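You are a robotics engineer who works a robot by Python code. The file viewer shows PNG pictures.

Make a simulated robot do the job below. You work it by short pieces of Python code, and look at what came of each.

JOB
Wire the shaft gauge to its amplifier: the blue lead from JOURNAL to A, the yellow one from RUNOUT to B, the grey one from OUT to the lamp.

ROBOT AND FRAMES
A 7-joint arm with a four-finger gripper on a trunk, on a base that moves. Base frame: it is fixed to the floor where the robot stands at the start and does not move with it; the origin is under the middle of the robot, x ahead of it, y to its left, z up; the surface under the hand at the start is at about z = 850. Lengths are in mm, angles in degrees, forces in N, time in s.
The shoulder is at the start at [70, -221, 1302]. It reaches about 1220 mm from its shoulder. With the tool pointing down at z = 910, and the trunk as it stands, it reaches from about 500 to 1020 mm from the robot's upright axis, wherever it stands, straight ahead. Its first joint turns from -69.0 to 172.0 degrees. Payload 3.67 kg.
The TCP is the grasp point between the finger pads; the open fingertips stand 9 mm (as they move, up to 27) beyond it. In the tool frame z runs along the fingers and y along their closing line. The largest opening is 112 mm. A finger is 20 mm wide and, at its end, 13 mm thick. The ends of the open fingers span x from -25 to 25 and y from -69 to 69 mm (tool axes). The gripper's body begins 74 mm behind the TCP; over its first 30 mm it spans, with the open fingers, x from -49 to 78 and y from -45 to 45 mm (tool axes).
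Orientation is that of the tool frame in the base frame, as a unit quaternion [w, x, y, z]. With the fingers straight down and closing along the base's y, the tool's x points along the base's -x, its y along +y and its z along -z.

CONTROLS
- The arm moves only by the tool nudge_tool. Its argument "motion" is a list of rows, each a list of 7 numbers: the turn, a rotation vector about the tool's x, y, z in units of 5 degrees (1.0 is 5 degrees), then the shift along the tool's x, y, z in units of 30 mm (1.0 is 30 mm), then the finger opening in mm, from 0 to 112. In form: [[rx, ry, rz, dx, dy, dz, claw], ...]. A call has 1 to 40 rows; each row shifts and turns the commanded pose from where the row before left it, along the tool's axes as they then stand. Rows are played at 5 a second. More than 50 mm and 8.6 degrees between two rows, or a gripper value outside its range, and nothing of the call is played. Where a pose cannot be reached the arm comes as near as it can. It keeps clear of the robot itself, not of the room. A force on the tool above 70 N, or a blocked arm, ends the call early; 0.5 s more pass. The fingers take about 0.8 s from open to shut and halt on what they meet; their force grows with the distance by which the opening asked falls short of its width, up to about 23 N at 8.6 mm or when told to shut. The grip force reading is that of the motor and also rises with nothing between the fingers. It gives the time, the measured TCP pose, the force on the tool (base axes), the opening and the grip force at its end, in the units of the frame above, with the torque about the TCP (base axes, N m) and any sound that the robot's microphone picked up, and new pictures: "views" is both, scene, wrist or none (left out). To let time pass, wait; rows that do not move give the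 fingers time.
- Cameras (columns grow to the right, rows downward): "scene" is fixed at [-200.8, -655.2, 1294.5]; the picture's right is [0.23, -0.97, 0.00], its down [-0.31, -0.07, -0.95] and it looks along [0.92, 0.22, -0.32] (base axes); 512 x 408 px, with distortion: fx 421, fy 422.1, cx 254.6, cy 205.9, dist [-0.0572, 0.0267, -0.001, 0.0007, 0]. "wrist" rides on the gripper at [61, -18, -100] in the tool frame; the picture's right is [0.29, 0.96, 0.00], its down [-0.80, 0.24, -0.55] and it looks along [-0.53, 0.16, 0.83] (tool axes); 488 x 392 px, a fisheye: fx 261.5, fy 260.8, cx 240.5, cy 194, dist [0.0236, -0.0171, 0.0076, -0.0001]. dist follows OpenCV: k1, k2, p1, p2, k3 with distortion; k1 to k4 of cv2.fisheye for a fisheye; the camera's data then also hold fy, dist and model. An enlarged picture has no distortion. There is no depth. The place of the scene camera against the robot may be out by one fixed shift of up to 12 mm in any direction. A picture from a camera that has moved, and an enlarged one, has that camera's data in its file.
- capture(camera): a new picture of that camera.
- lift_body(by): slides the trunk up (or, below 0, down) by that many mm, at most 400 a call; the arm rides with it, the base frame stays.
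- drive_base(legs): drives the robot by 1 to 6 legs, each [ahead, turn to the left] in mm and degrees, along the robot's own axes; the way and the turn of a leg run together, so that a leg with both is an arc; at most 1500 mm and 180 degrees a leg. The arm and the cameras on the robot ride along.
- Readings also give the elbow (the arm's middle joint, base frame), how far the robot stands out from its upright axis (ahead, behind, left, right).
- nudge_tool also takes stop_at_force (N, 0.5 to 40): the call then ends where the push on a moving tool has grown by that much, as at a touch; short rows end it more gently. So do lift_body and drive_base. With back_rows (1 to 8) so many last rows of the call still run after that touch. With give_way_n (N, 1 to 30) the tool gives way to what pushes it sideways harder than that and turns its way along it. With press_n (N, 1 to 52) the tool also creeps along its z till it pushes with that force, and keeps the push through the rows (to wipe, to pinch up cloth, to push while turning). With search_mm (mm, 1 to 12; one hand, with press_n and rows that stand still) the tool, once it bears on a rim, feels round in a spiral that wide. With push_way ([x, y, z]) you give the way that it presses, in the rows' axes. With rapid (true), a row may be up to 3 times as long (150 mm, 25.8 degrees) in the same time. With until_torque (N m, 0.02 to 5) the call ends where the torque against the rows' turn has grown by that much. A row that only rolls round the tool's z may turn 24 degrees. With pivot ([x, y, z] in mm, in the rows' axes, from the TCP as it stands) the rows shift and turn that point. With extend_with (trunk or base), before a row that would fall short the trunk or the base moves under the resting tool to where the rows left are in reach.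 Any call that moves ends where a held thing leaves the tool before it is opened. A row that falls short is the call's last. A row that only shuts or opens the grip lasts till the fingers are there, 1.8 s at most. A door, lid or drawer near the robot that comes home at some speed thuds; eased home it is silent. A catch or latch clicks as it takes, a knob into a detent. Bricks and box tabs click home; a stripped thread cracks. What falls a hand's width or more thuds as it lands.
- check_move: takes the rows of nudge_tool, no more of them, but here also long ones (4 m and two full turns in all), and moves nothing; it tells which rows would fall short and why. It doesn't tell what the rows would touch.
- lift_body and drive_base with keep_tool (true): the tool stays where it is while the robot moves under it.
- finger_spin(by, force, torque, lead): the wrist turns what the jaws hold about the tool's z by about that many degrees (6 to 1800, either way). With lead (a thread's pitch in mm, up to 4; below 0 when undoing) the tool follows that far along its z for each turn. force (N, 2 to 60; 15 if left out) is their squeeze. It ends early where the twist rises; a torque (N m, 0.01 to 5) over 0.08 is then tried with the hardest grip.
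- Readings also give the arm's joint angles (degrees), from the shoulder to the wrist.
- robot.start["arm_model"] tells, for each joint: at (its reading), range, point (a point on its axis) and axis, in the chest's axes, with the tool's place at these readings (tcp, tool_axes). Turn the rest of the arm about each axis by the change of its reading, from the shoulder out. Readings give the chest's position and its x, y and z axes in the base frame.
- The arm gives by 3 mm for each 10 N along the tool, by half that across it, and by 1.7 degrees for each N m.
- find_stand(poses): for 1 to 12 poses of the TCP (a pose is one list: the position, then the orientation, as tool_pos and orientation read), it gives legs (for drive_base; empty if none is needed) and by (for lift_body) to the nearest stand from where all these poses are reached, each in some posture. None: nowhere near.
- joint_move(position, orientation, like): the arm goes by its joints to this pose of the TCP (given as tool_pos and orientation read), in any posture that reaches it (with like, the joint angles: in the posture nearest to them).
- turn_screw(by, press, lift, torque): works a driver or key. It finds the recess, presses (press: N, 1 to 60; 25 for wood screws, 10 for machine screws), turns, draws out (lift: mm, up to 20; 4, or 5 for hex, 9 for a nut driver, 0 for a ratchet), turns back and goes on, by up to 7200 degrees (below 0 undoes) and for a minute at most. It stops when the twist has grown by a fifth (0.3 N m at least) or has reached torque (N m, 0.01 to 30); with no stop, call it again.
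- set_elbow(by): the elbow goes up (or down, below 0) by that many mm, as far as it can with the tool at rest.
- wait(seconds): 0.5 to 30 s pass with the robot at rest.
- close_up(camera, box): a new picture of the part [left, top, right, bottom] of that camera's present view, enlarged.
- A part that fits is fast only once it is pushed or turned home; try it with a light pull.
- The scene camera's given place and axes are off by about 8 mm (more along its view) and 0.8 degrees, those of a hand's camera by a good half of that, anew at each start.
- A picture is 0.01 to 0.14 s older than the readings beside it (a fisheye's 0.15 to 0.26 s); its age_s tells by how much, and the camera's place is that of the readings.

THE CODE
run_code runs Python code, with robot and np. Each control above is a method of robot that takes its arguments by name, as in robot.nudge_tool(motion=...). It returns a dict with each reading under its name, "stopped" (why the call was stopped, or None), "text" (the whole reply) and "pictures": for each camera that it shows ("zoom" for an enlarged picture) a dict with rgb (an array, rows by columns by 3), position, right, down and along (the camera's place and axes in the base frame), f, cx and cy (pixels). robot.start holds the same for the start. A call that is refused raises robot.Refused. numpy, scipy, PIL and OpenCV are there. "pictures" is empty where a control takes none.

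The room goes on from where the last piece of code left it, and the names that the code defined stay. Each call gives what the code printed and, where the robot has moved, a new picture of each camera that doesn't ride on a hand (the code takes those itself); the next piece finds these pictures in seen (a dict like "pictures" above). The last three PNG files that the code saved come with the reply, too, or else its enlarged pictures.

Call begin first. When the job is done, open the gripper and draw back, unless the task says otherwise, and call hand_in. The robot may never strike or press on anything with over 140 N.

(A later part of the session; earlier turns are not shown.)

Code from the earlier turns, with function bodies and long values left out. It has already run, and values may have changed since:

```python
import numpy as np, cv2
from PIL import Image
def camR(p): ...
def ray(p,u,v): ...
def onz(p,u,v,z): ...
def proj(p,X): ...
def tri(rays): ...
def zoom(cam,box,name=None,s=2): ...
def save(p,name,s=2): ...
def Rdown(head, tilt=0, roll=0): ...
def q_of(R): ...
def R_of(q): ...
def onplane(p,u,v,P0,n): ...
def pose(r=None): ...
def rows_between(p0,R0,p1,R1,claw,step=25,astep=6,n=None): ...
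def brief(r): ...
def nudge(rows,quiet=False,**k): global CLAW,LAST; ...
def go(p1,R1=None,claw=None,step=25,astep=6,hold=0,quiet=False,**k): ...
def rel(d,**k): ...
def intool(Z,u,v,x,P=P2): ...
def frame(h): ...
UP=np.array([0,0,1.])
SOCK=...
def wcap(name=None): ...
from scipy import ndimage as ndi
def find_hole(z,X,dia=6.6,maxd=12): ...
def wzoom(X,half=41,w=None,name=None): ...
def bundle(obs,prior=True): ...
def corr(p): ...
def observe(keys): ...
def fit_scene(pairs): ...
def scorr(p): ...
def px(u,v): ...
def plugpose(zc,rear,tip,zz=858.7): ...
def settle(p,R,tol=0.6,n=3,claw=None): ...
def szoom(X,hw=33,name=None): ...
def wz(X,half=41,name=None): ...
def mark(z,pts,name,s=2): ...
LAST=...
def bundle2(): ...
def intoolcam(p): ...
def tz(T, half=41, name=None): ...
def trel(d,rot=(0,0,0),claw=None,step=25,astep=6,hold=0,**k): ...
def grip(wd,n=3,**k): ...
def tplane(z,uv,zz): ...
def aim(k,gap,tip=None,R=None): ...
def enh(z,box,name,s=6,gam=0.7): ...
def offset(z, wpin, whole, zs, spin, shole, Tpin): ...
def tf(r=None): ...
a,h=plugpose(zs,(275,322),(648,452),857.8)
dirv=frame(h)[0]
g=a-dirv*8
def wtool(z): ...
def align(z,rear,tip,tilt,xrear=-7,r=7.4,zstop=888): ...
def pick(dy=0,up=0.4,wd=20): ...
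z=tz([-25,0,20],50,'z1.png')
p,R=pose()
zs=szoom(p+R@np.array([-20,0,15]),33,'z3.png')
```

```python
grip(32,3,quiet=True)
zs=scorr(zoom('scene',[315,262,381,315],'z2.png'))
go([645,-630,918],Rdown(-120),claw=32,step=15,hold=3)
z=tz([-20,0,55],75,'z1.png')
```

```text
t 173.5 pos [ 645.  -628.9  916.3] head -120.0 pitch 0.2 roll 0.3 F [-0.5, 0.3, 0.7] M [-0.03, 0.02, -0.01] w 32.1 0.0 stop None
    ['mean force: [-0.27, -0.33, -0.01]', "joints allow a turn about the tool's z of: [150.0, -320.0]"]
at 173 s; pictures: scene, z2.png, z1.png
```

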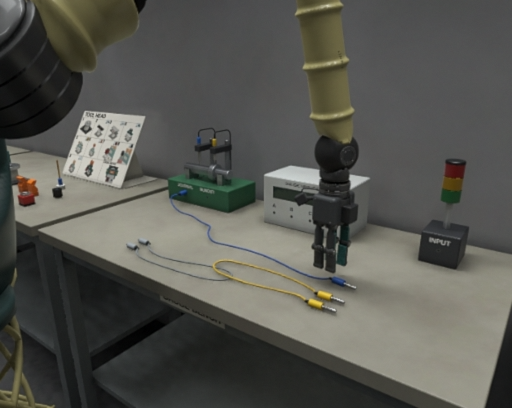

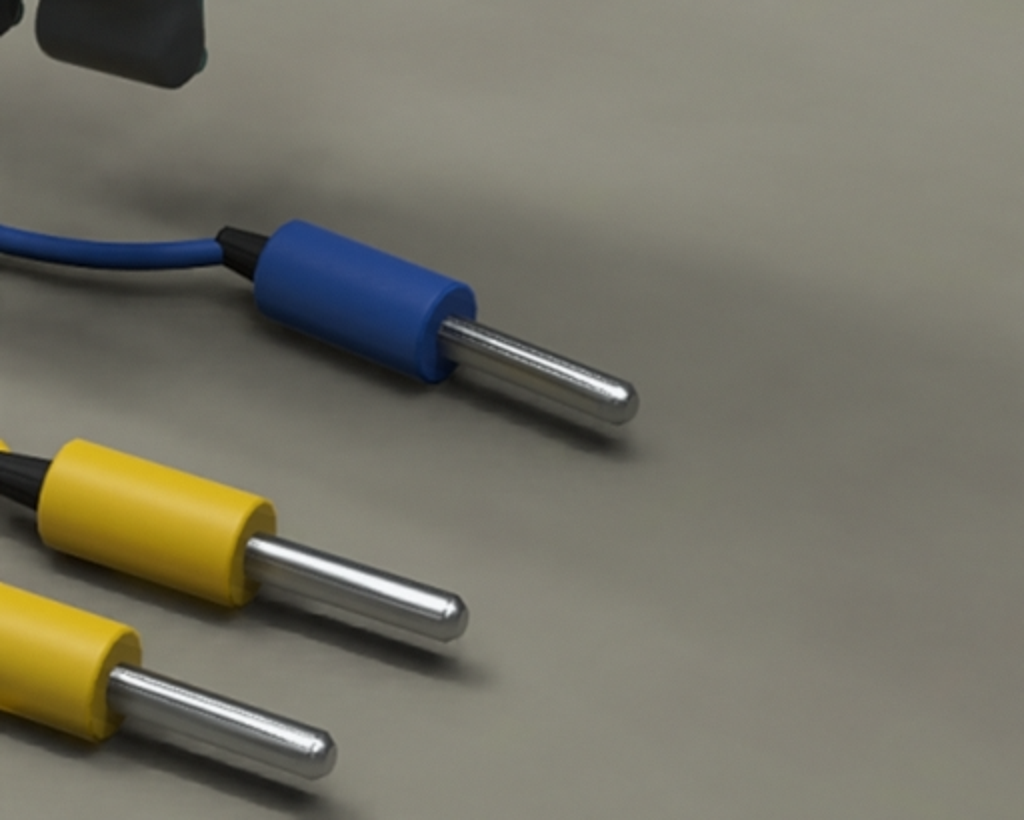

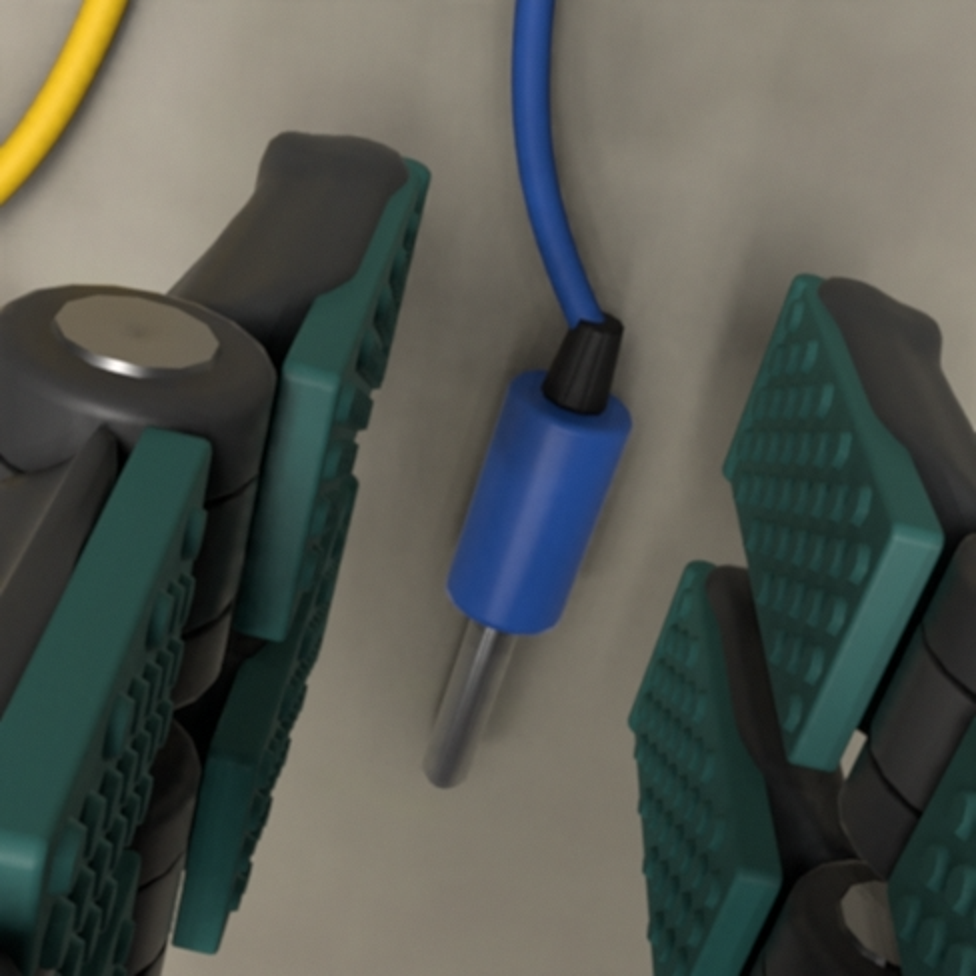

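```python
align(z,(571,403),(446,770),0,xrear=-6.5,zstop=886)
z=tz([-20,0,30],70,'z1.png')
pick(0,up=0.3)
trel([2,0,-10],step=3,quiet=True); trel([10,0,-5],step=5,hold=6)
z=tz([-25,0,20],50,'z2.png'); p,R=pose(); zs=szoom(p+R@np.array([-20,0,15]),33,'z3.png')
```

```text
rear [ 645.88 -636.66  857.8 ] tip [ 617.28 -683.16  857.8 ] len 54.596007929577944 head -121.58555282943892
grasp TCP [ 649.28 -631.12  877.4 ]
t 174.9 pos [ 651.  -632.1  886.6] head -121.6 pitch -0.2 roll -0.3 F [-0.8, 0.5, 1.0] M [-0.02, 0.01, -0.01] w 32.1 0.0 stop None
    ['mean force: [-0.37, -0.31, 0.39]', "joints allow a turn about the tool's z of: [150.0, -320.0]"]
t 177.8 pos [ 650.1 -632.6  877.9] head -121.6 pitch -0.2 roll -0.3 F [0.3, 0.4, -0.1] M [-0.01, 0.03, -0.01] w 32.1 0.1 stop stopped in row 12: the force on the tool changed by as much as was asked; the commanded pose now lies on the row's line, as far along as the tool got
    ["joints allow a turn about the tool's z of: [150.0, -320.0]", "stopped in row 12: the force on the tool changed by as much as was asked; the commanded pose now lies on the row's line, as far along as the tool got"]
t 180.0 pos [ 649.7 -632.3  877.5] head -121.7 pitch -0.1 roll -0.5 F [-0.8, -0.6, 1.0] M [-0.04, -0.01, 0.03] w 14.7 22.7 stop None
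    ['mean force: [-0.12, -0.11, 0.91]', "joints allow a turn about the tool's z of: [150.0, -320.0]"]
t 183.3 pos [ 656.6 -621.9  892.5] head -121.7 pitch -0.2 roll -0.4 F [-0.1, -0.3, 0.4] M [0.0, -0.03, 0.04] w 14.7 23.0 stop None
    ['mean force: [-0.15, 0.28, 0.02]', "joints allow a turn about the tool's z of: [150.0, -320.0]"]
at 183 s; pictures: scene, z1.png, z2.png, z3.png
```

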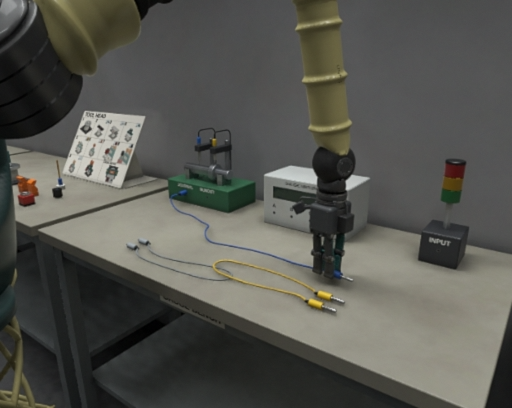

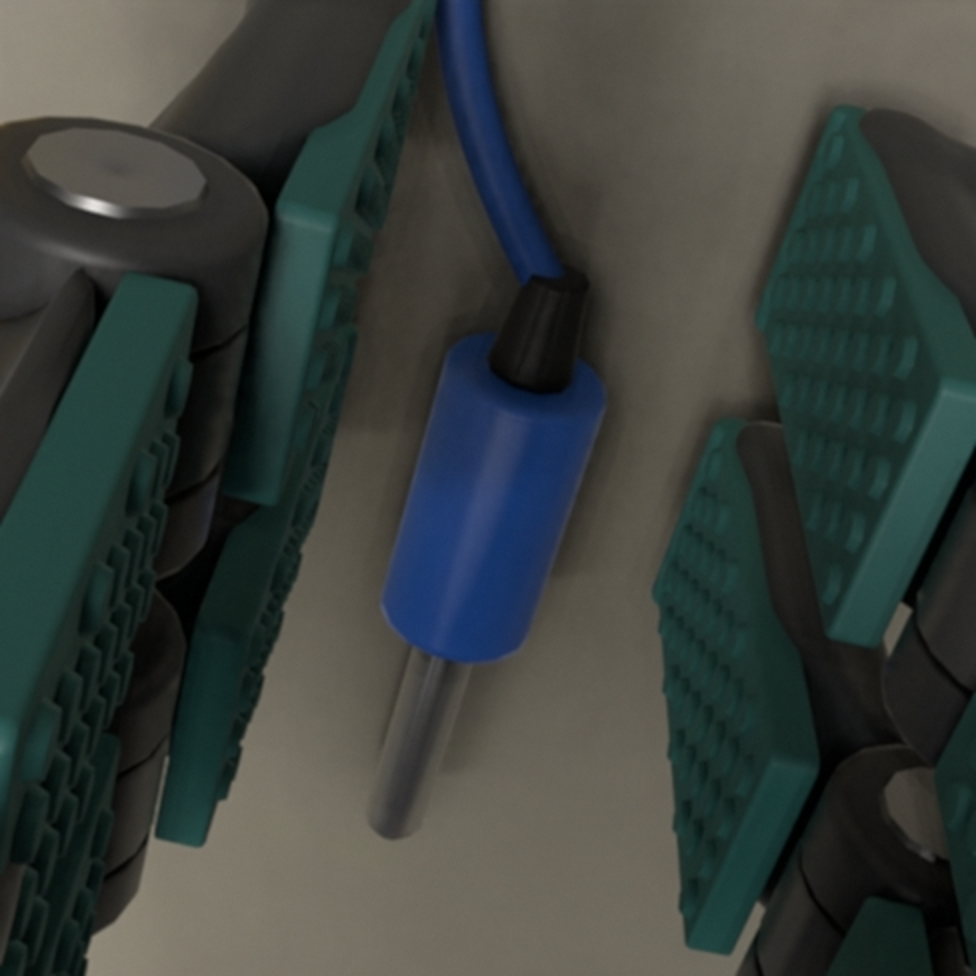

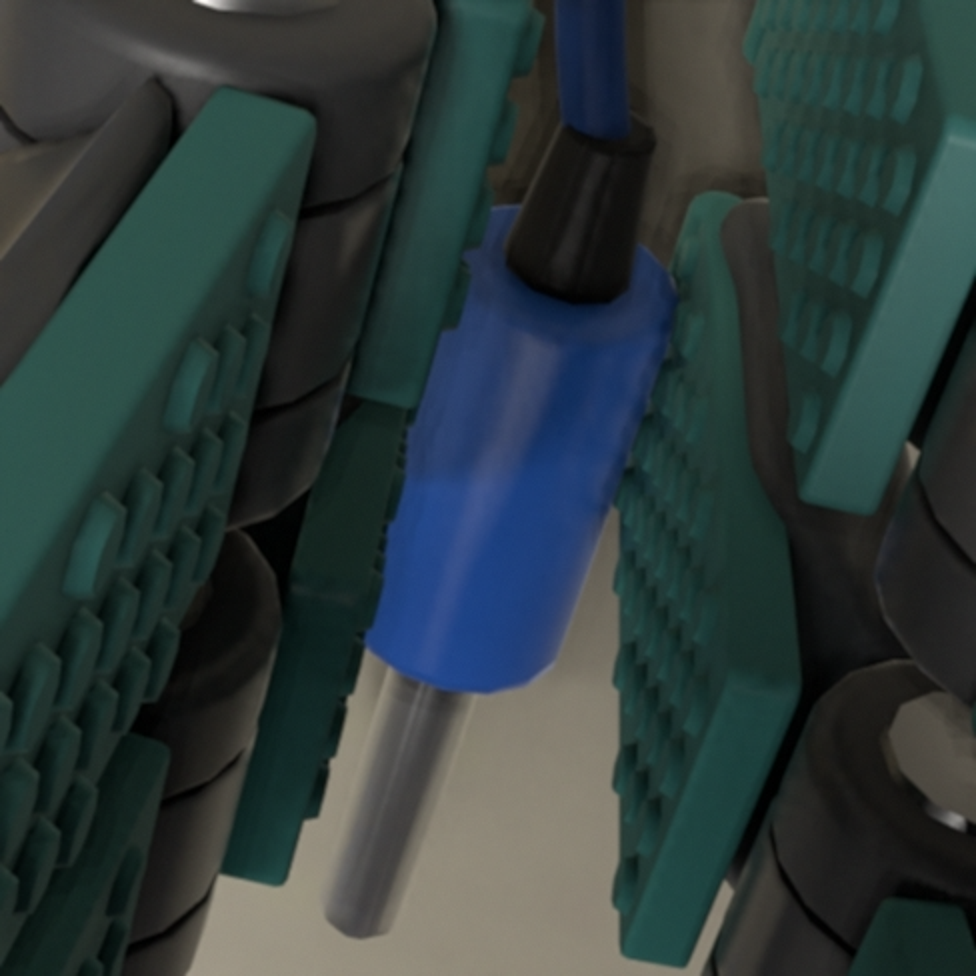

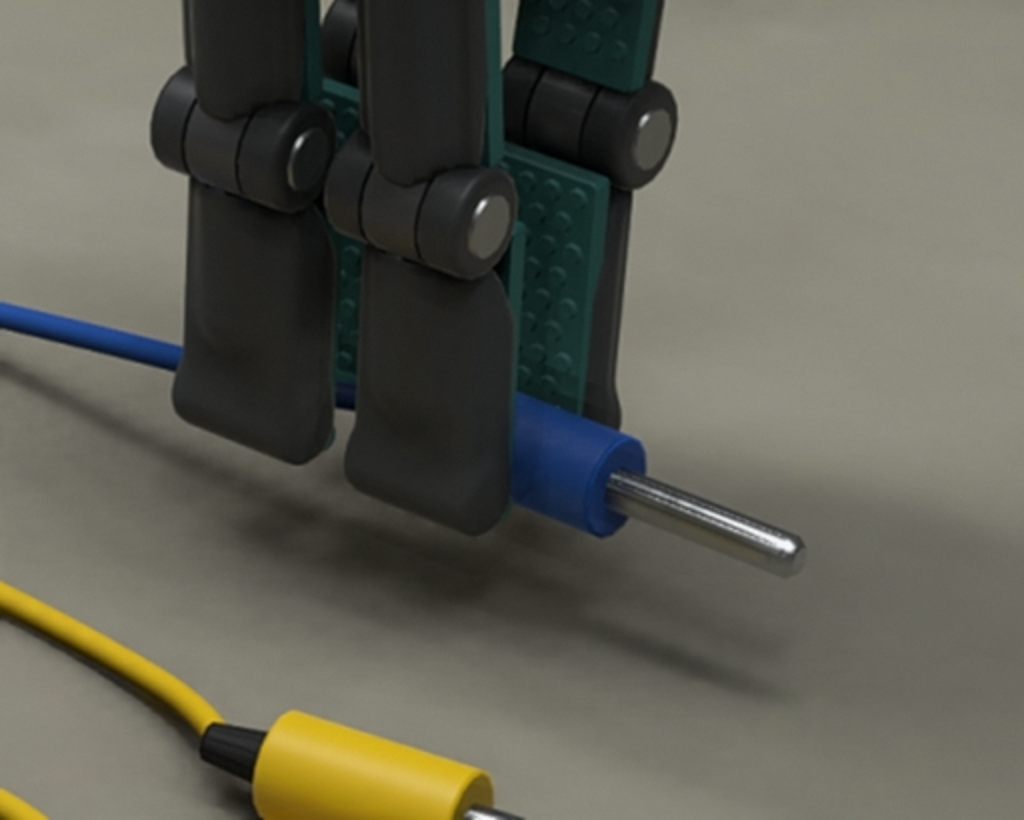

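```python
e=tplane(z,(358,915),19.6); b=tplane(z,(428,690),19.6); print(e,b,np.degrees(np.arctan2(e[1]-b[1],b[0]-e[0])))
HEAD=-23.6; N,L=frame(HEAD)
TIP=e+np.array([-2,0,0])
RA=Rdown(HEAD,0,-35)
go([720,-530,930],Rdown(-85),step=12,quiet=True)
go(SOCK['A']-N*140+UP*40,Rdown(HEAD),step=12)
p1,_=aim('A',40,R=RA)
p0,R0=pose()
print(robot.check_move(motion=rows_between(p0,R0,p1,RA,0,n=1)+[[0,0,0,-70/30,0,0,0]])['text'])
_=szoom([850,-350,880],110,'z1.png')
```

```text
[-64.12  -0.89  19.6 ] [-42.28  -0.79  19.6 ] -0.25628341495581236
t 189.1 pos [ 838.5 -393.6  928.2] head -23.8 pitch 0.1 roll -0.3 F [0.4, 0.3, 1.2] M [-0.05, -0.01, 0.02] w 14.7 23.0 stop None
    ["joints allow a turn about the tool's z of: [210.0, -240.0]"]
every row is in reach
at 189 s; pictures: scene, z1.png
```

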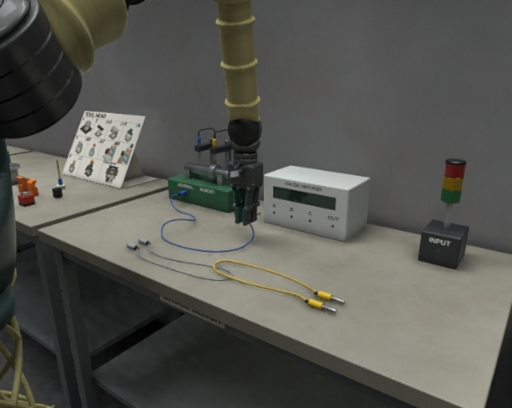

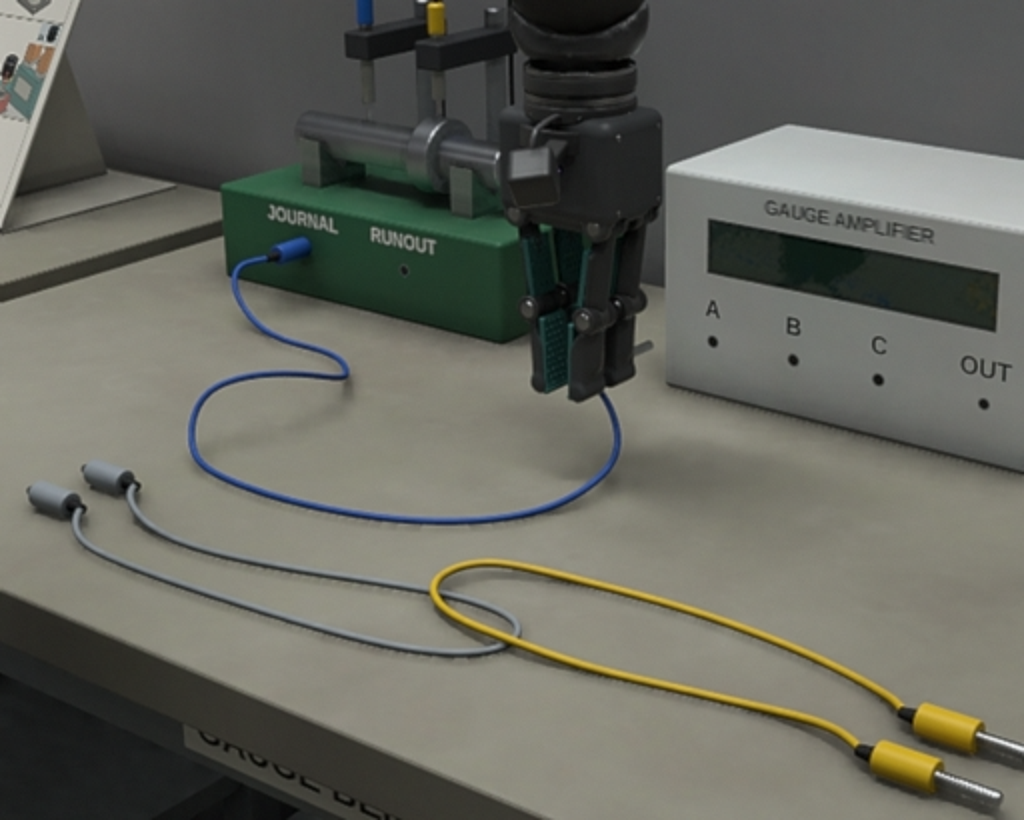

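```python
go(*aim('A',45,R=RA),step=8,astep=4,quiet=True)
go(*aim('A',20,R=RA),step=6,quiet=True,hold=2)
go(*aim('A',7,R=RA),step=4,hold=3,stop_at_force=4)
z=tz([-55,0,20],41,'z1.png'); zs=szoom(SOCK['A']-N*15,20,'z2.png'); _=szoom(SOCK['A']+UP*60+L*40,60,'z3.png')
```

```text
t 194.5 pos [ 902.9 -410.6  903.5] head -23.4 pitch 0.1 roll -34.9 F [-0.6, 1.2, -0.2] M [0.01, 0.02, 0.03] w 14.7 22.9 stop None
    ['mean force: [-0.04, 0.17, -0.31]', "joints allow a turn about the tool's z of: [150.0, -240.0]"]
at 195 s; pictures: scene, z1.png, z2.png, z3.png
```

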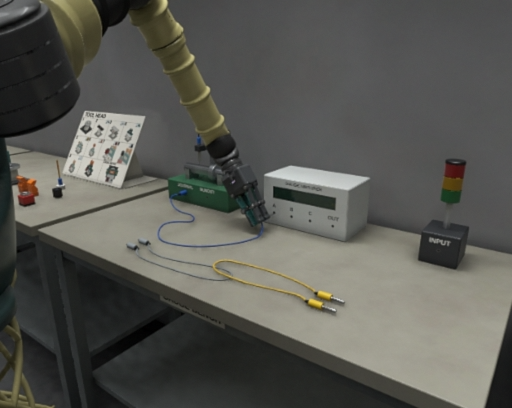

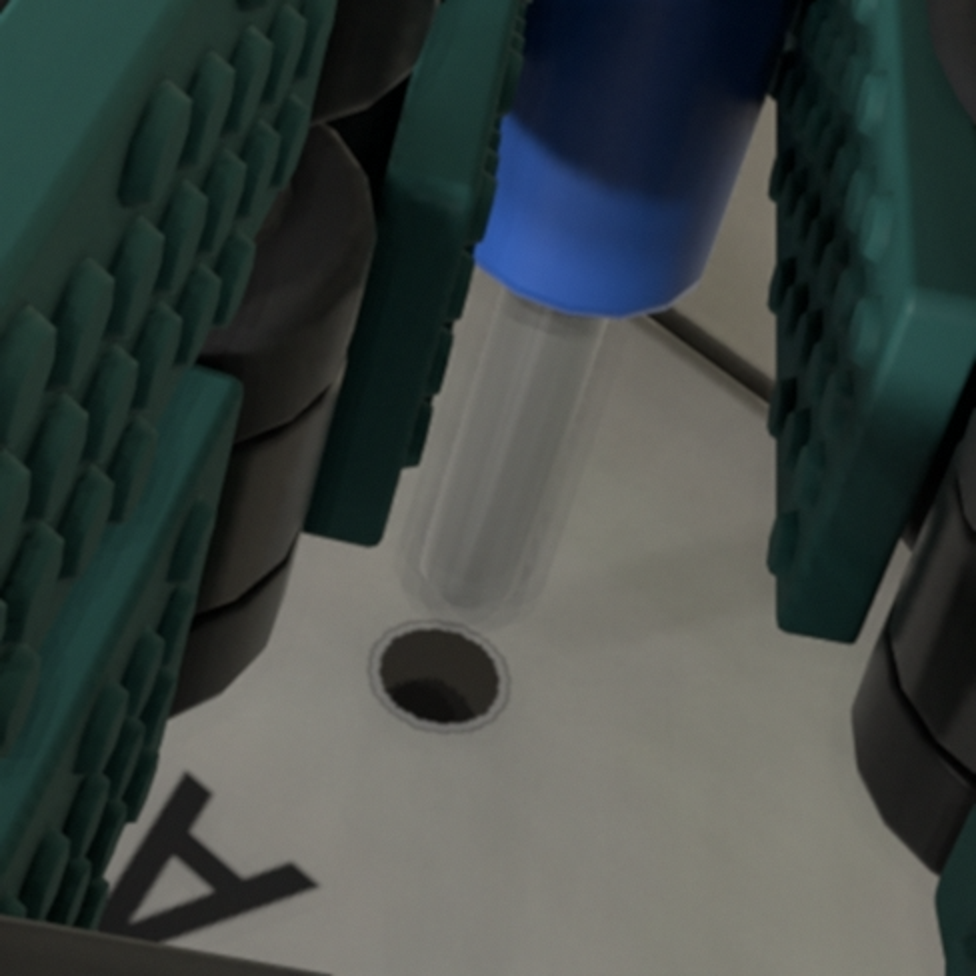

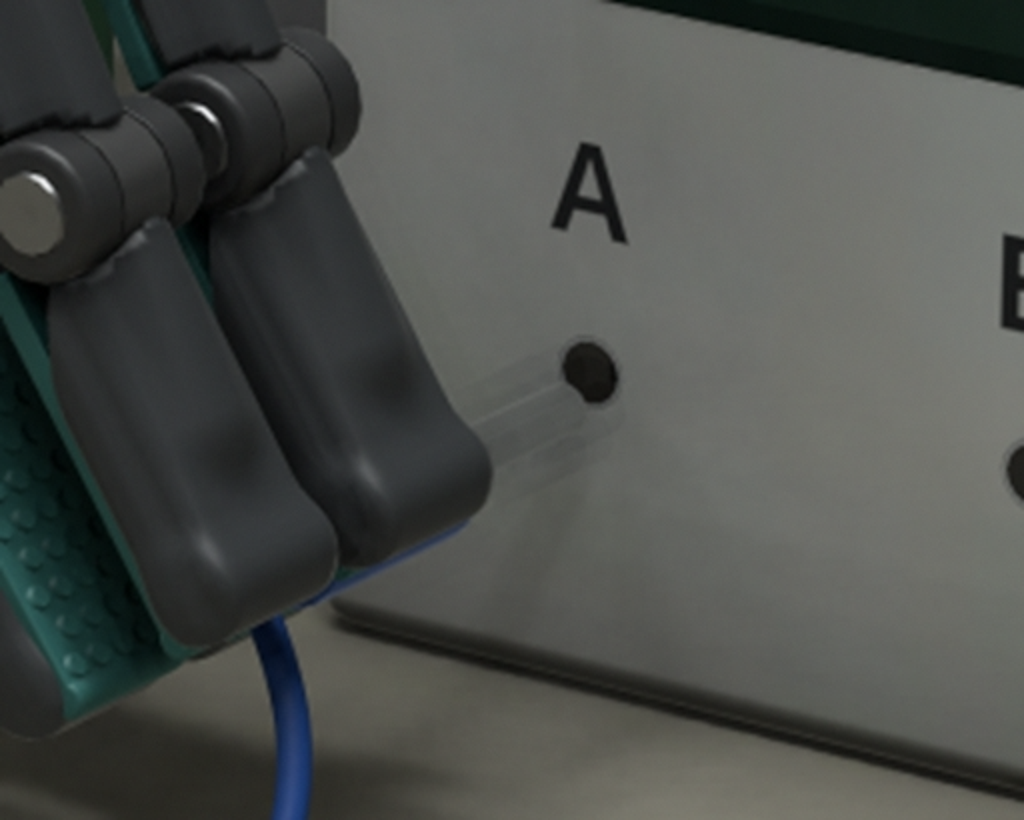

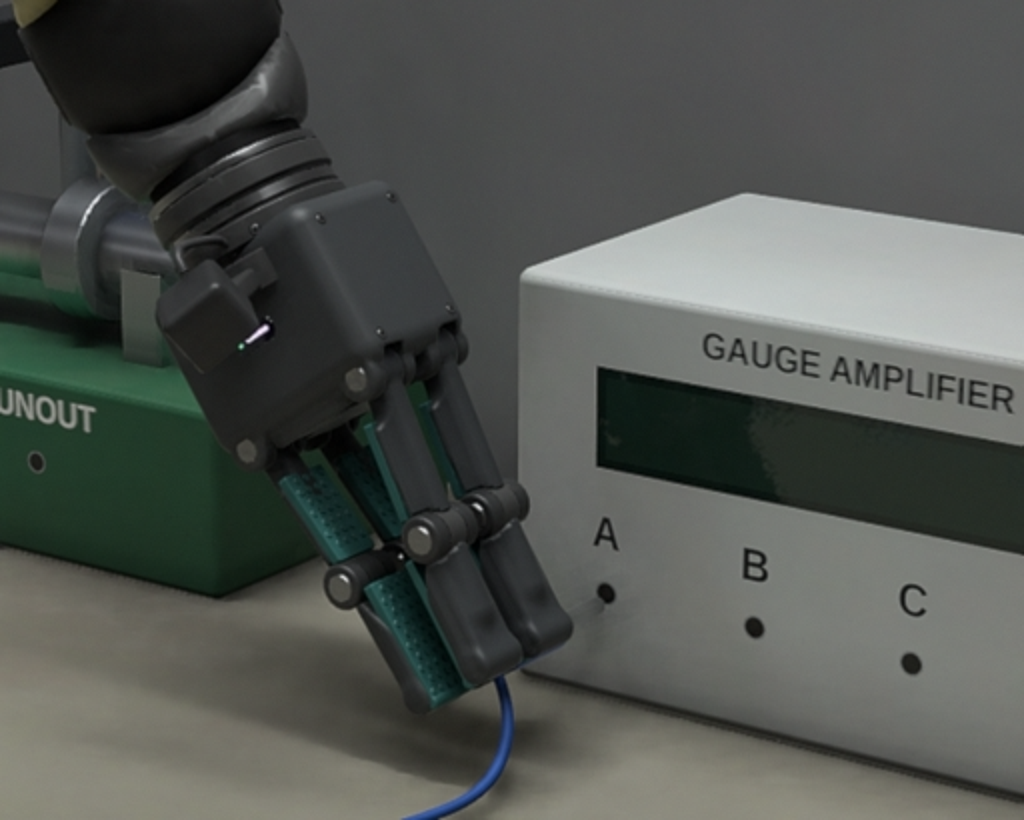

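```python
def enh(z,box,name,s=6,gam=1.0,lo_p=0.5,hi_p=99.5):
    x0,y0,x1,y1=[int(b/2) for b in box]; a=ndi.gaussian_filter(z['rgb'].astype(float),(0.7,0.7,0))[y0:y1,x0:x1]
    lo,hi=np.percentile(a,(lo_p,hi_p),axis=(0,1)); a=np.clip((a-lo)/(hi-lo),0,1)**gam*255
    im=np.array(Image.fromarray(a.astype('uint8')).resize(((x1-x0)*s,(y1-y0)*s),Image.BICUBIC))
    for u in range(int(np.ceil(2*x0/20))*20,2*x1,20):
        X=int((u-2*x0)*s/2); cv2.line(im,(X,0),(X,10),(255,0,0),1); cv2.putText(im,str(u),(X-12,22),0,0.35,(255,0,0))
    for v in range(int(np.ceil(2*y0/20))*20,2*y1,20):
        Y=int((v-2*y0)*s/2); cv2.line(im,(0,Y),(10,Y),(255,0,0),1); cv2.putText(im,str(v),(12,Y+4),0,0.35,(255,0,0))
    Image.fromarray(im).save(name)
enh(zs,[460,320,660,500],'z1.png',8,lo_p=10); enh(z,[340,460,600,750],'z2.png',6,lo_p=18)
```

```text
at 195 s; pictures: z1.png, z2.png
```

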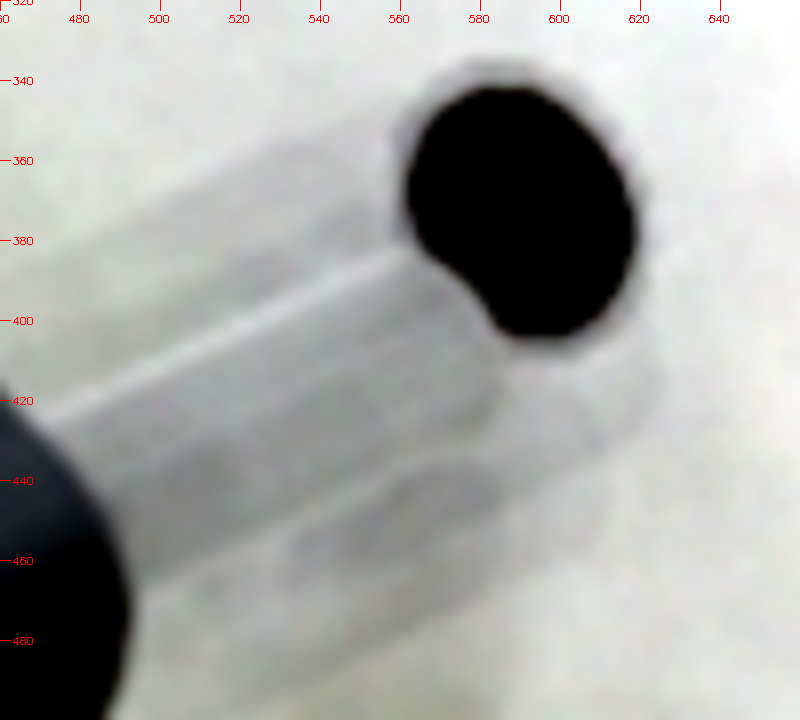

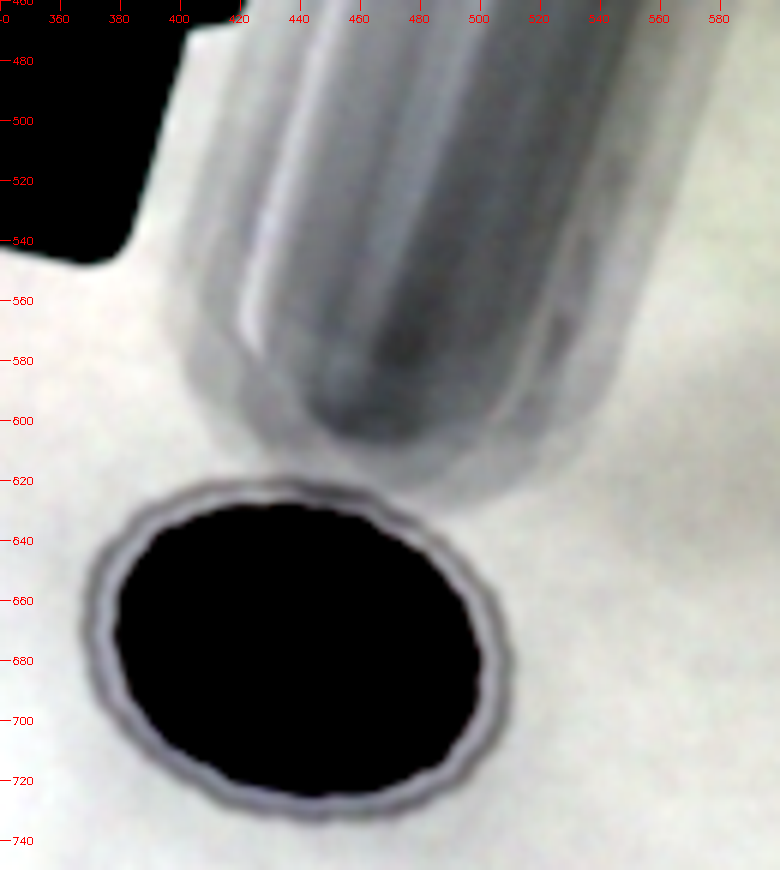

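```python
d=offset(z,(466.5,577),(439.5,676),zs,(565,407),(590,372.5),e)
trel([-1,d[1],d[2]],hold=3)
z=tz([-55,0,20],41); zs=szoom(SOCK['A']-N*15,20)
enh(zs,[460,320,660,500],'z1.png',8,lo_p=10); enh(z,[340,460,600,750],'z2.png',6,lo_p=18)
```

```text
offset [-6.63 -0.2  -2.18] res [-0.18  0.12 -0.12  0.19]
t 195.4 pos [ 903.6 -408.7  905.4] head -23.4 pitch 0.1 roll -34.9 F [-0.4, 0.0, -1.2] M [-0.03, 0.02, -0.01] w 14.7 22.4 stop None
    ['mean force: [-0.37, 0.0, -0.41]', "joints allow a turn about the tool's z of: [150.0, -240.0]"]
at 195 s; pictures: scene, z1.png, z2.png
```

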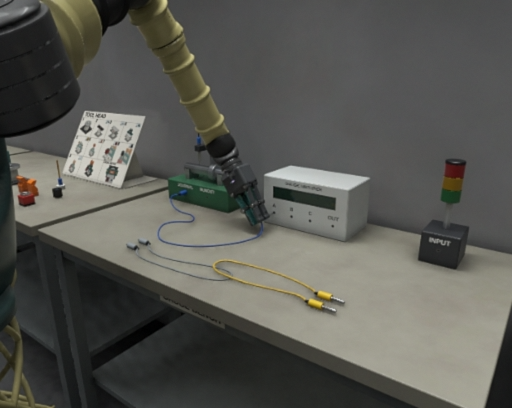

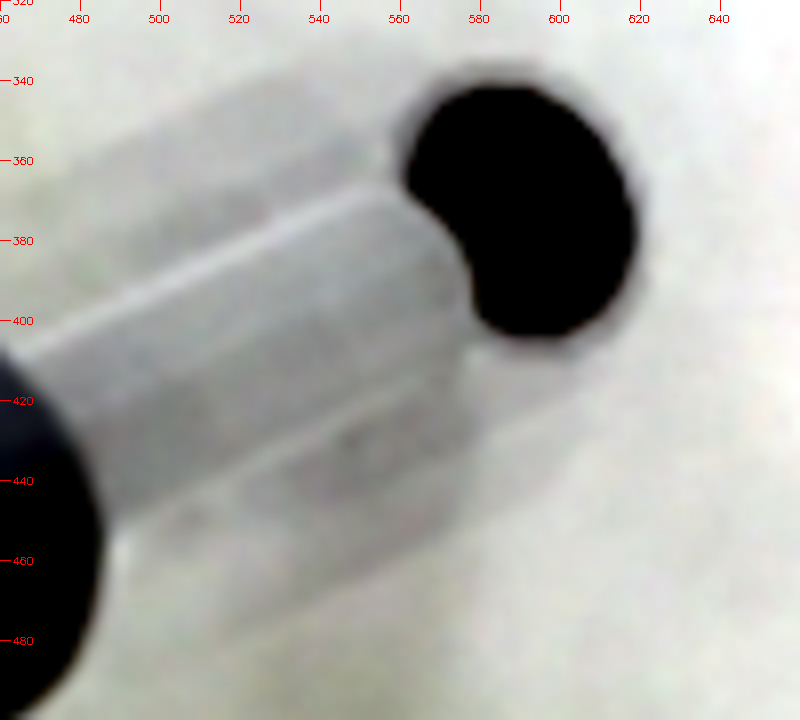

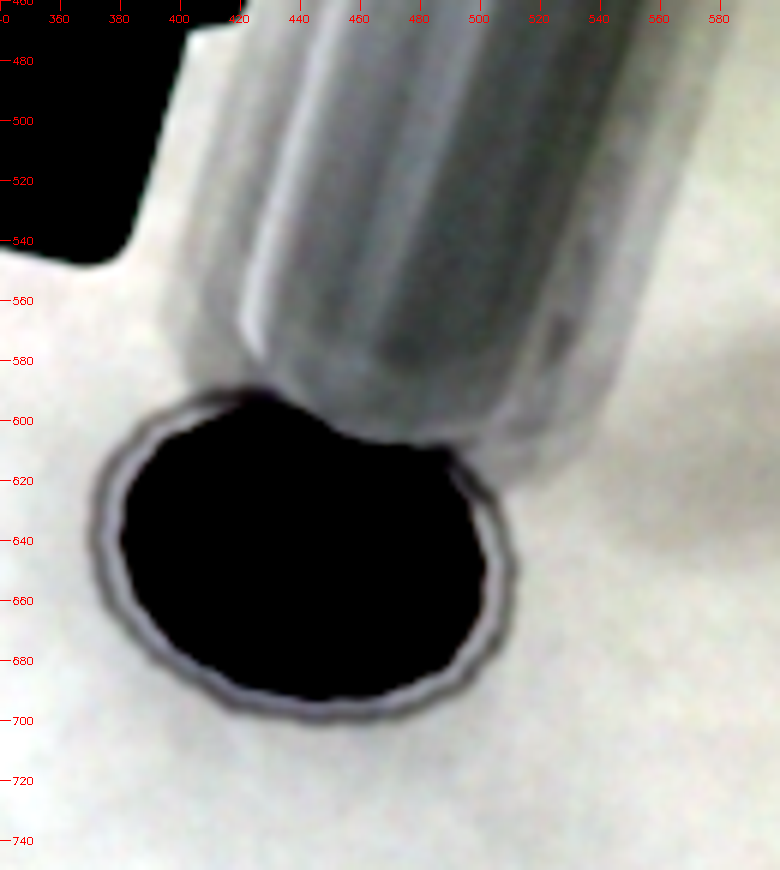

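```python
d=offset(z,(466.5,577),(441,644),zs,(556,391),(590,372.5),e)
trel([0,d[1],d[2]],hold=1,quiet=True)
trel([-14,0,0],step=1,stop_at_force=5,hold=3); tf()
z=tz([-55,0,20],41,'z1.png'); zs=szoom(SOCK['A']-N*15,20,'z2.png')
```

```text
offset [-6.29 -0.48 -0.04] res [-0.23  0.15 -0.15  0.23]
t 199.5 pos [ 915.3 -414.7  905.8] head -23.3 pitch 0.1 roll -34.9 F [-0.2, 1.0, 0.8] M [0.01, -0.04, 0.01] w 14.7 22.4 stop None
    ['mean force: [-0.41, 1.31, 1.06]', "joints allow a turn about the tool's z of: [150.0, -240.0]"]
   tool F [ 0.89  0.25 -1.47] tool M [-0.03 -0.03  0.01]
at 200 s; pictures: scene, z1.png, z2.png
```

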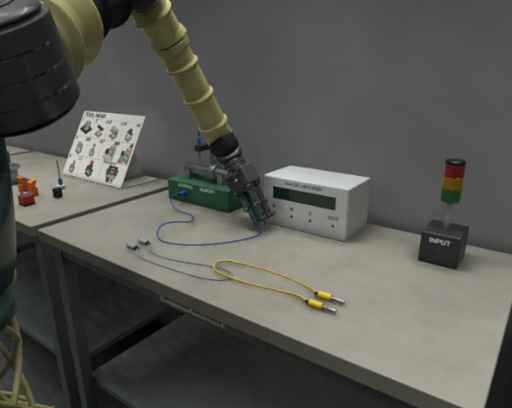

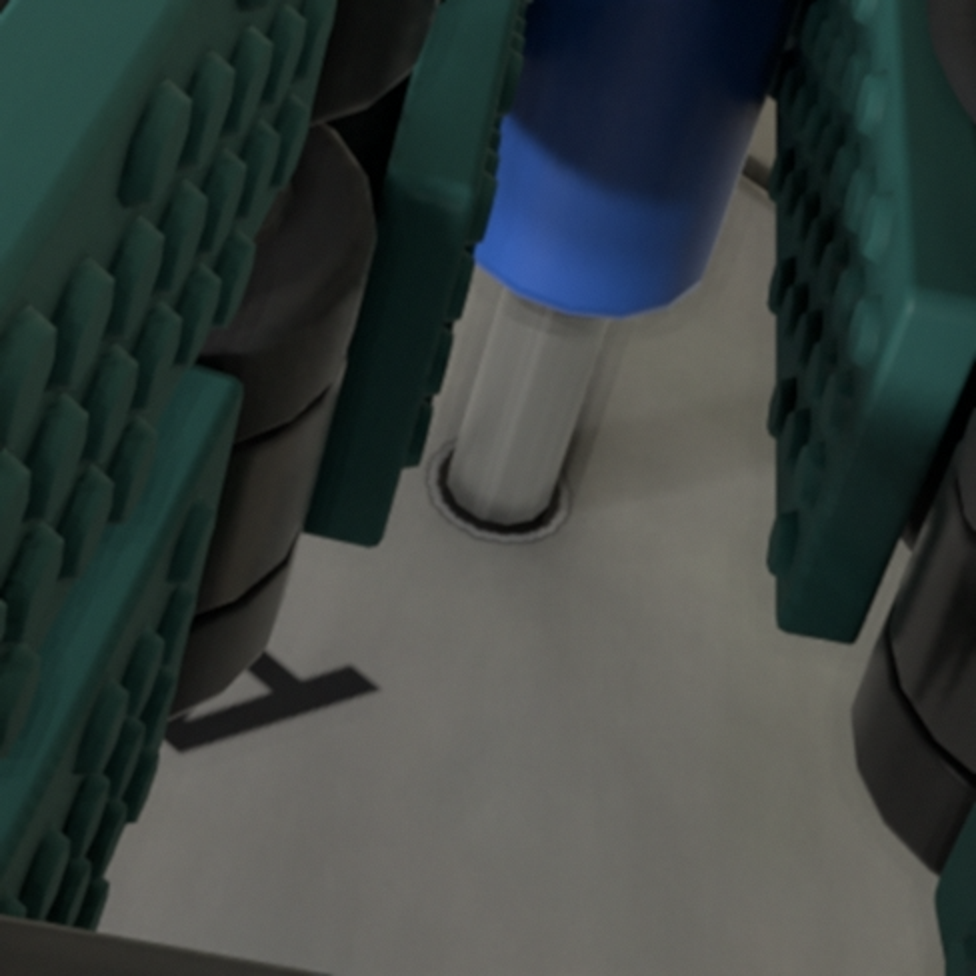

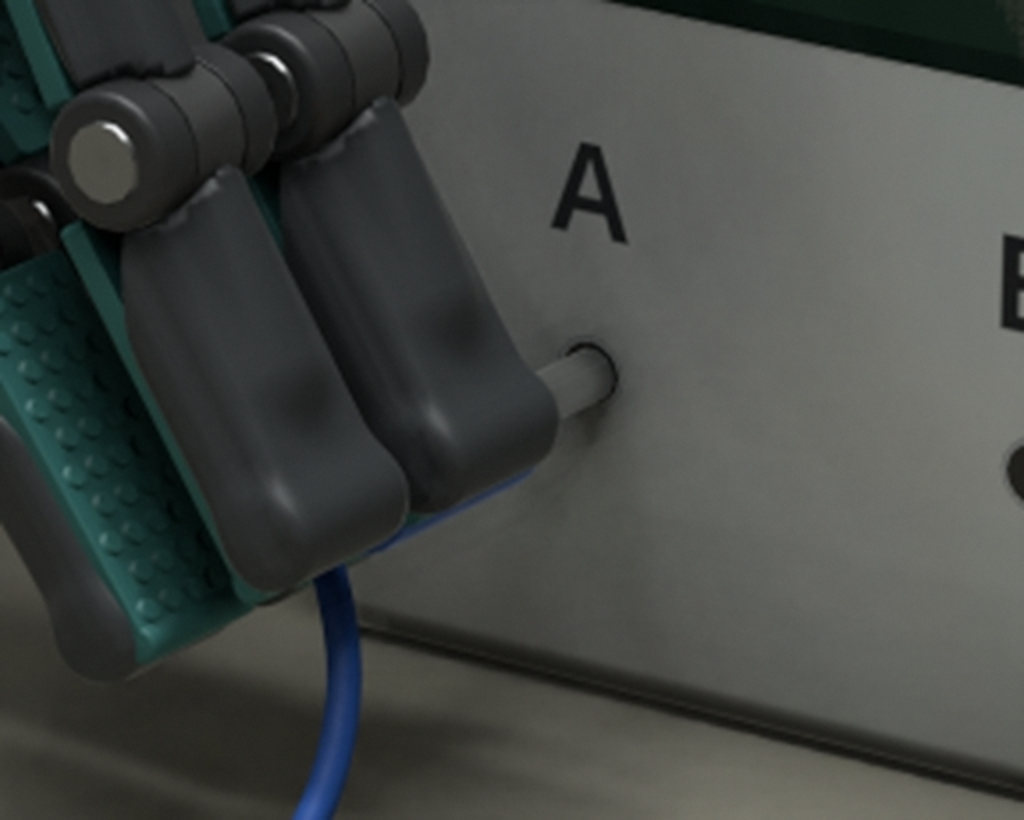

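```python
def heard(r): return [l for l in r['text'].split('\n') if 'heard' in l]
def toolF(r=None):
    r=r or LAST; return pose(r)[1].T@np.array(r.get('mean force',r['ft_force']))
def push_home(total,ax=np.array([-1.,0,0]),fmax=14,stp=4,until_snap=True):
    done=0; snap=False
    while done<total-1e-6:
        F=toolF(); side=F-ax*(F@ax); c=np.clip(side*0.15,-0.5,0.5)*(np.abs(side)>0.8)
        s=min(stp,total-done); p0=pose()[0]
        r=trel(ax*s+c,step=0.8,hold=3,stop_at_force=max(4,fmax+4-max(0,-(F@ax))),quiet=True); done+=s
        F=toolF(); print(done,'pos',pose()[0],'n',round(float(pose()[0]@N),1),'F',F,'M',pose()[1].T@np.array(r['moment']),heard(r))
        snap=snap or bool(heard(r))
        if r['stopped'] or -(F@ax)>fmax or (snap and until_snap): break
    return snap
push_home(28)
z=tz([-45,0,20],41,'z1.png'); zs=szoom(SOCK['A']+UP*40,45,'z2.png')
```

```text
4 pos [ 920.  -416.8  905.4] n 1009.9 F [ 3.55 -0.12 -0.91] M [ 0.02 -0.02 -0.03] []
8 pos [ 924.2 -418.3  905.7] n 1014.4 F [ 3.67 -0.09 -1.11] M [ 0.02 -0.06  0.01] []
12 pos [ 925.6 -420.   905. ] n 1016.3 F [ 8.89  0.13 -2.38] M [-0.01 -0.01  0.03] []
16 pos [ 930.  -421.7  906.7] n 1021.0 F [ 8.57 -0.48 -0.98] M [0.03 0.11 0.01] []
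20 pos [ 932.5 -422.1  905.9] n 1023.5 F [ 8.86 -0.05 -0.87] M [0.03 0.16 0.01] []
24 pos [ 936.8 -423.6  905.7] n 1028.0 F [12.52 -0.5  -0.89] M [ 0.02  0.14 -0.03] ['heard: snap']
at 212 s; pictures: scene, z1.png, z2.png
```

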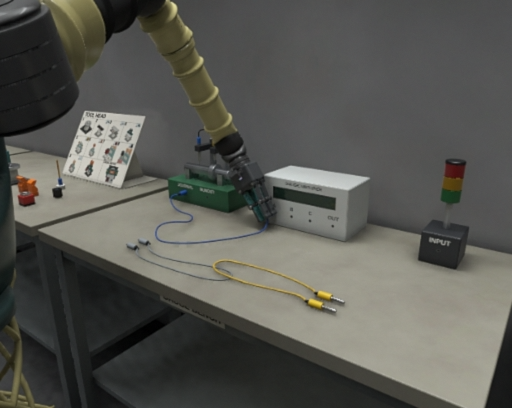

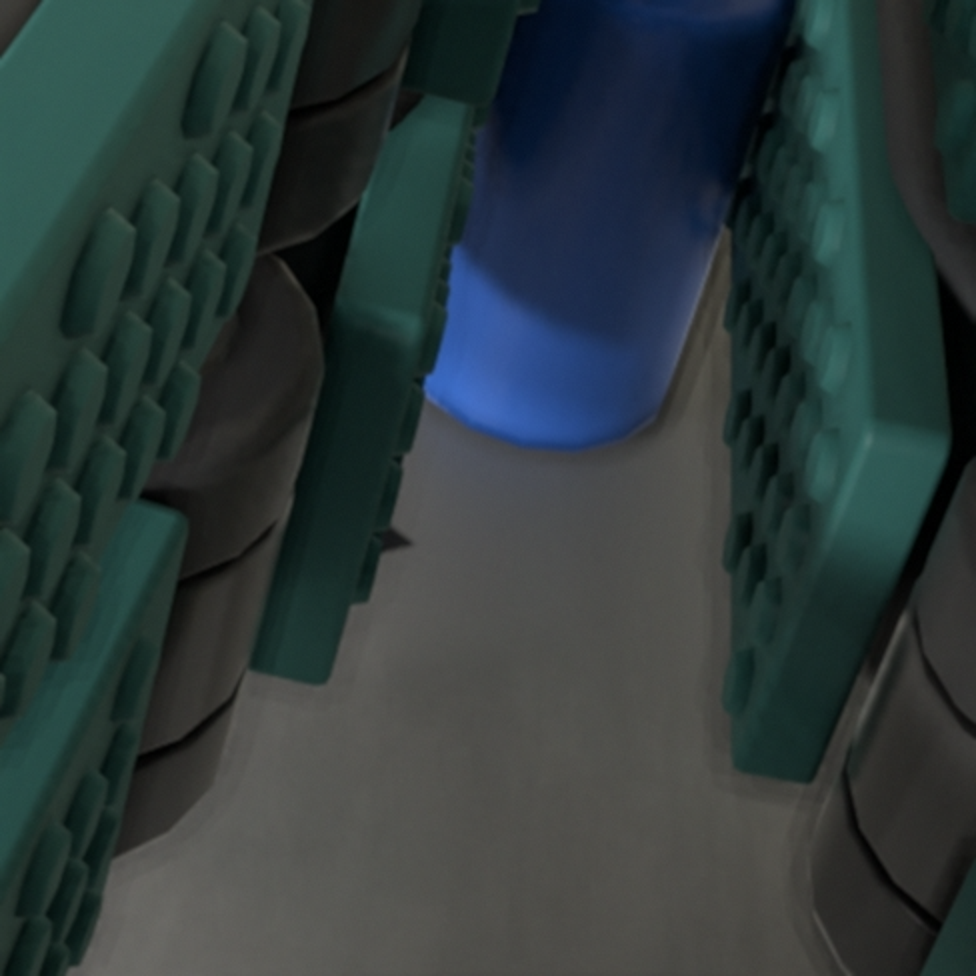

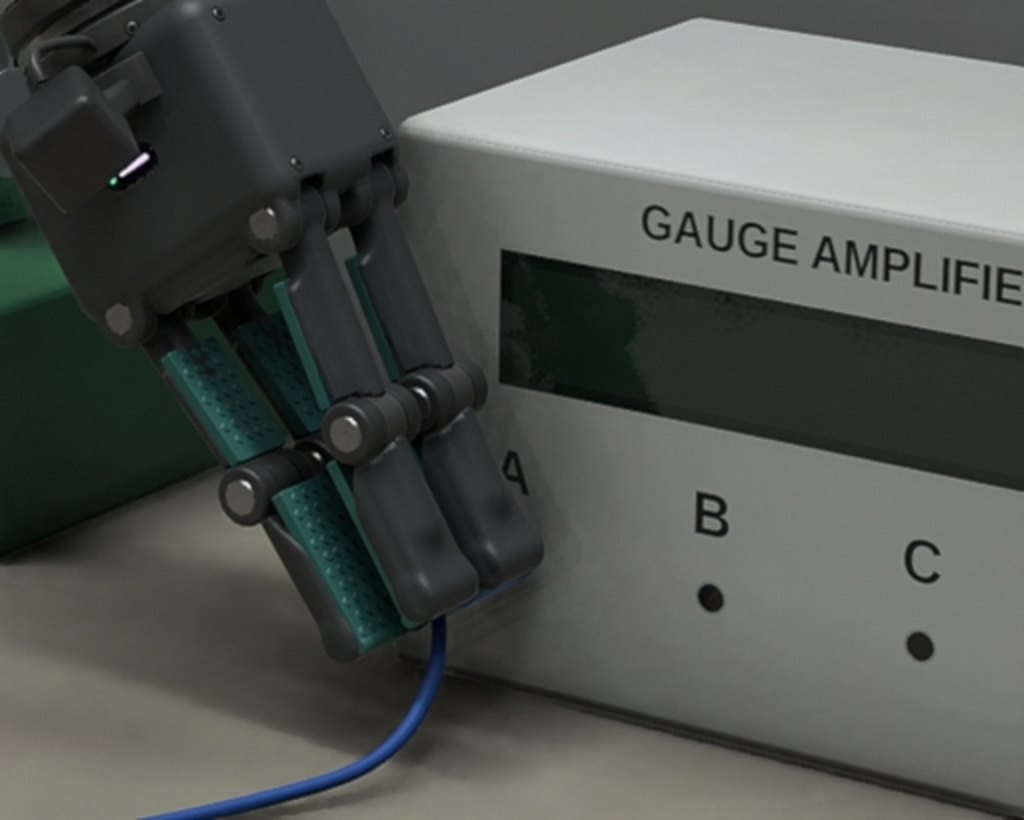

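```python
def pulltest(ax=np.array([-1.,0,0])):
    trel(ax*1.0,step=0.5,hold=3,quiet=True); print('seat',toolF(),round(float(pose()[0]@N),1),heard(LAST))
    trel(-ax*3.5,step=0.5,hold=3,quiet=True); print(toolF(),round(float(pose()[0]@N),1),heard(LAST))
    for i in range(10):
        if toolF()@ax>2.0: break
        trel(-ax*0.5,hold=3,quiet=True); print(toolF(),round(float(pose()[0]@N),1),heard(LAST))
    for i in range(6):
        if toolF()@ax<-2.0: break
        trel(ax*0.7,hold=3,quiet=True); print('back',toolF(),round(float(pose()[0]@N),1),heard(LAST))
pulltest()
grip(22,2,quiet=True); grip(32,2)
trel([4,0,-25],step=4,stop_at_force=4); trel([60,0,-60],step=15)
go(pose()[0]-N*60+UP*30,Rdown(HEAD),step=15)
zs=szoom(SOCK['A']-N*15,25,'z2.png')
```

```text
seat [14.59 -1.34 -1.18] 1028.1 []
[ 8.41 -0.37 -0.63] 1028.1 []
[ 5.87  0.34 -0.79] 1028.0 []
[ 3.74 -0.36 -0.33] 1028.0 []
[ 1.74 -0.03 -0.46] 1027.9 []
[-0.53 -0.74  0.06] 1027.9 []
[-1.67 -2.54  0.23] 1027.9 []
[-4.05 -0.37  1.74] 1027.9 []
back [-2.31 -0.88  1.79] 1027.9 []
back [ 0.76 -2.17  1.86] 1027.9 []
back [ 0.16 -2.38  2.03] 1028.0 []
back [ 2.63 -2.8  -0.06] 1027.9 []
t 225.3 pos [ 936.1 -423.5  905.6] head -23.1 pitch 0.2 roll -35.1 F [0.1, -0.9, 0.6] M [0.01, -0.01, -0.04] w 31.7 0.1 stop None
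    ['mean force: [-0.16, -0.02, 0.26]', "joints allow a turn about the tool's z of: [150.0, -240.0]"]
t 227.1 pos [ 939.7 -409.1  927.1] head -23.1 pitch 0.2 roll -35.1 F [-0.3, 1.0, 0.2] M [0.01, 0.01, 0.04] w 31.7 0.1 stop None
    ["joints allow a turn about the tool's z of: [150.0, -240.0]"]
t 228.8 pos [ 898.1 -354.2  975.6] head -23.1 pitch 0.2 roll -35.1 F [0.3, 0.6, 0.3] M [0.01, -0.03, 0.02] w 31.7 0.1 stop None
    ["joints allow a turn about the tool's z of: [60.0, -240.0]"]
t 231.0 pos [ 843.7 -329.4 1004.7] head -23.7 pitch -0.1 roll 0.1 F [0.5, -0.3, 0.3] M [0.0, -0.02, 0.02] w 31.7 0.0 stop None
    ["joints allow a turn about the tool's z of: [170.0, -240.0]"]
at 231 s; pictures: scene, z2.png
```

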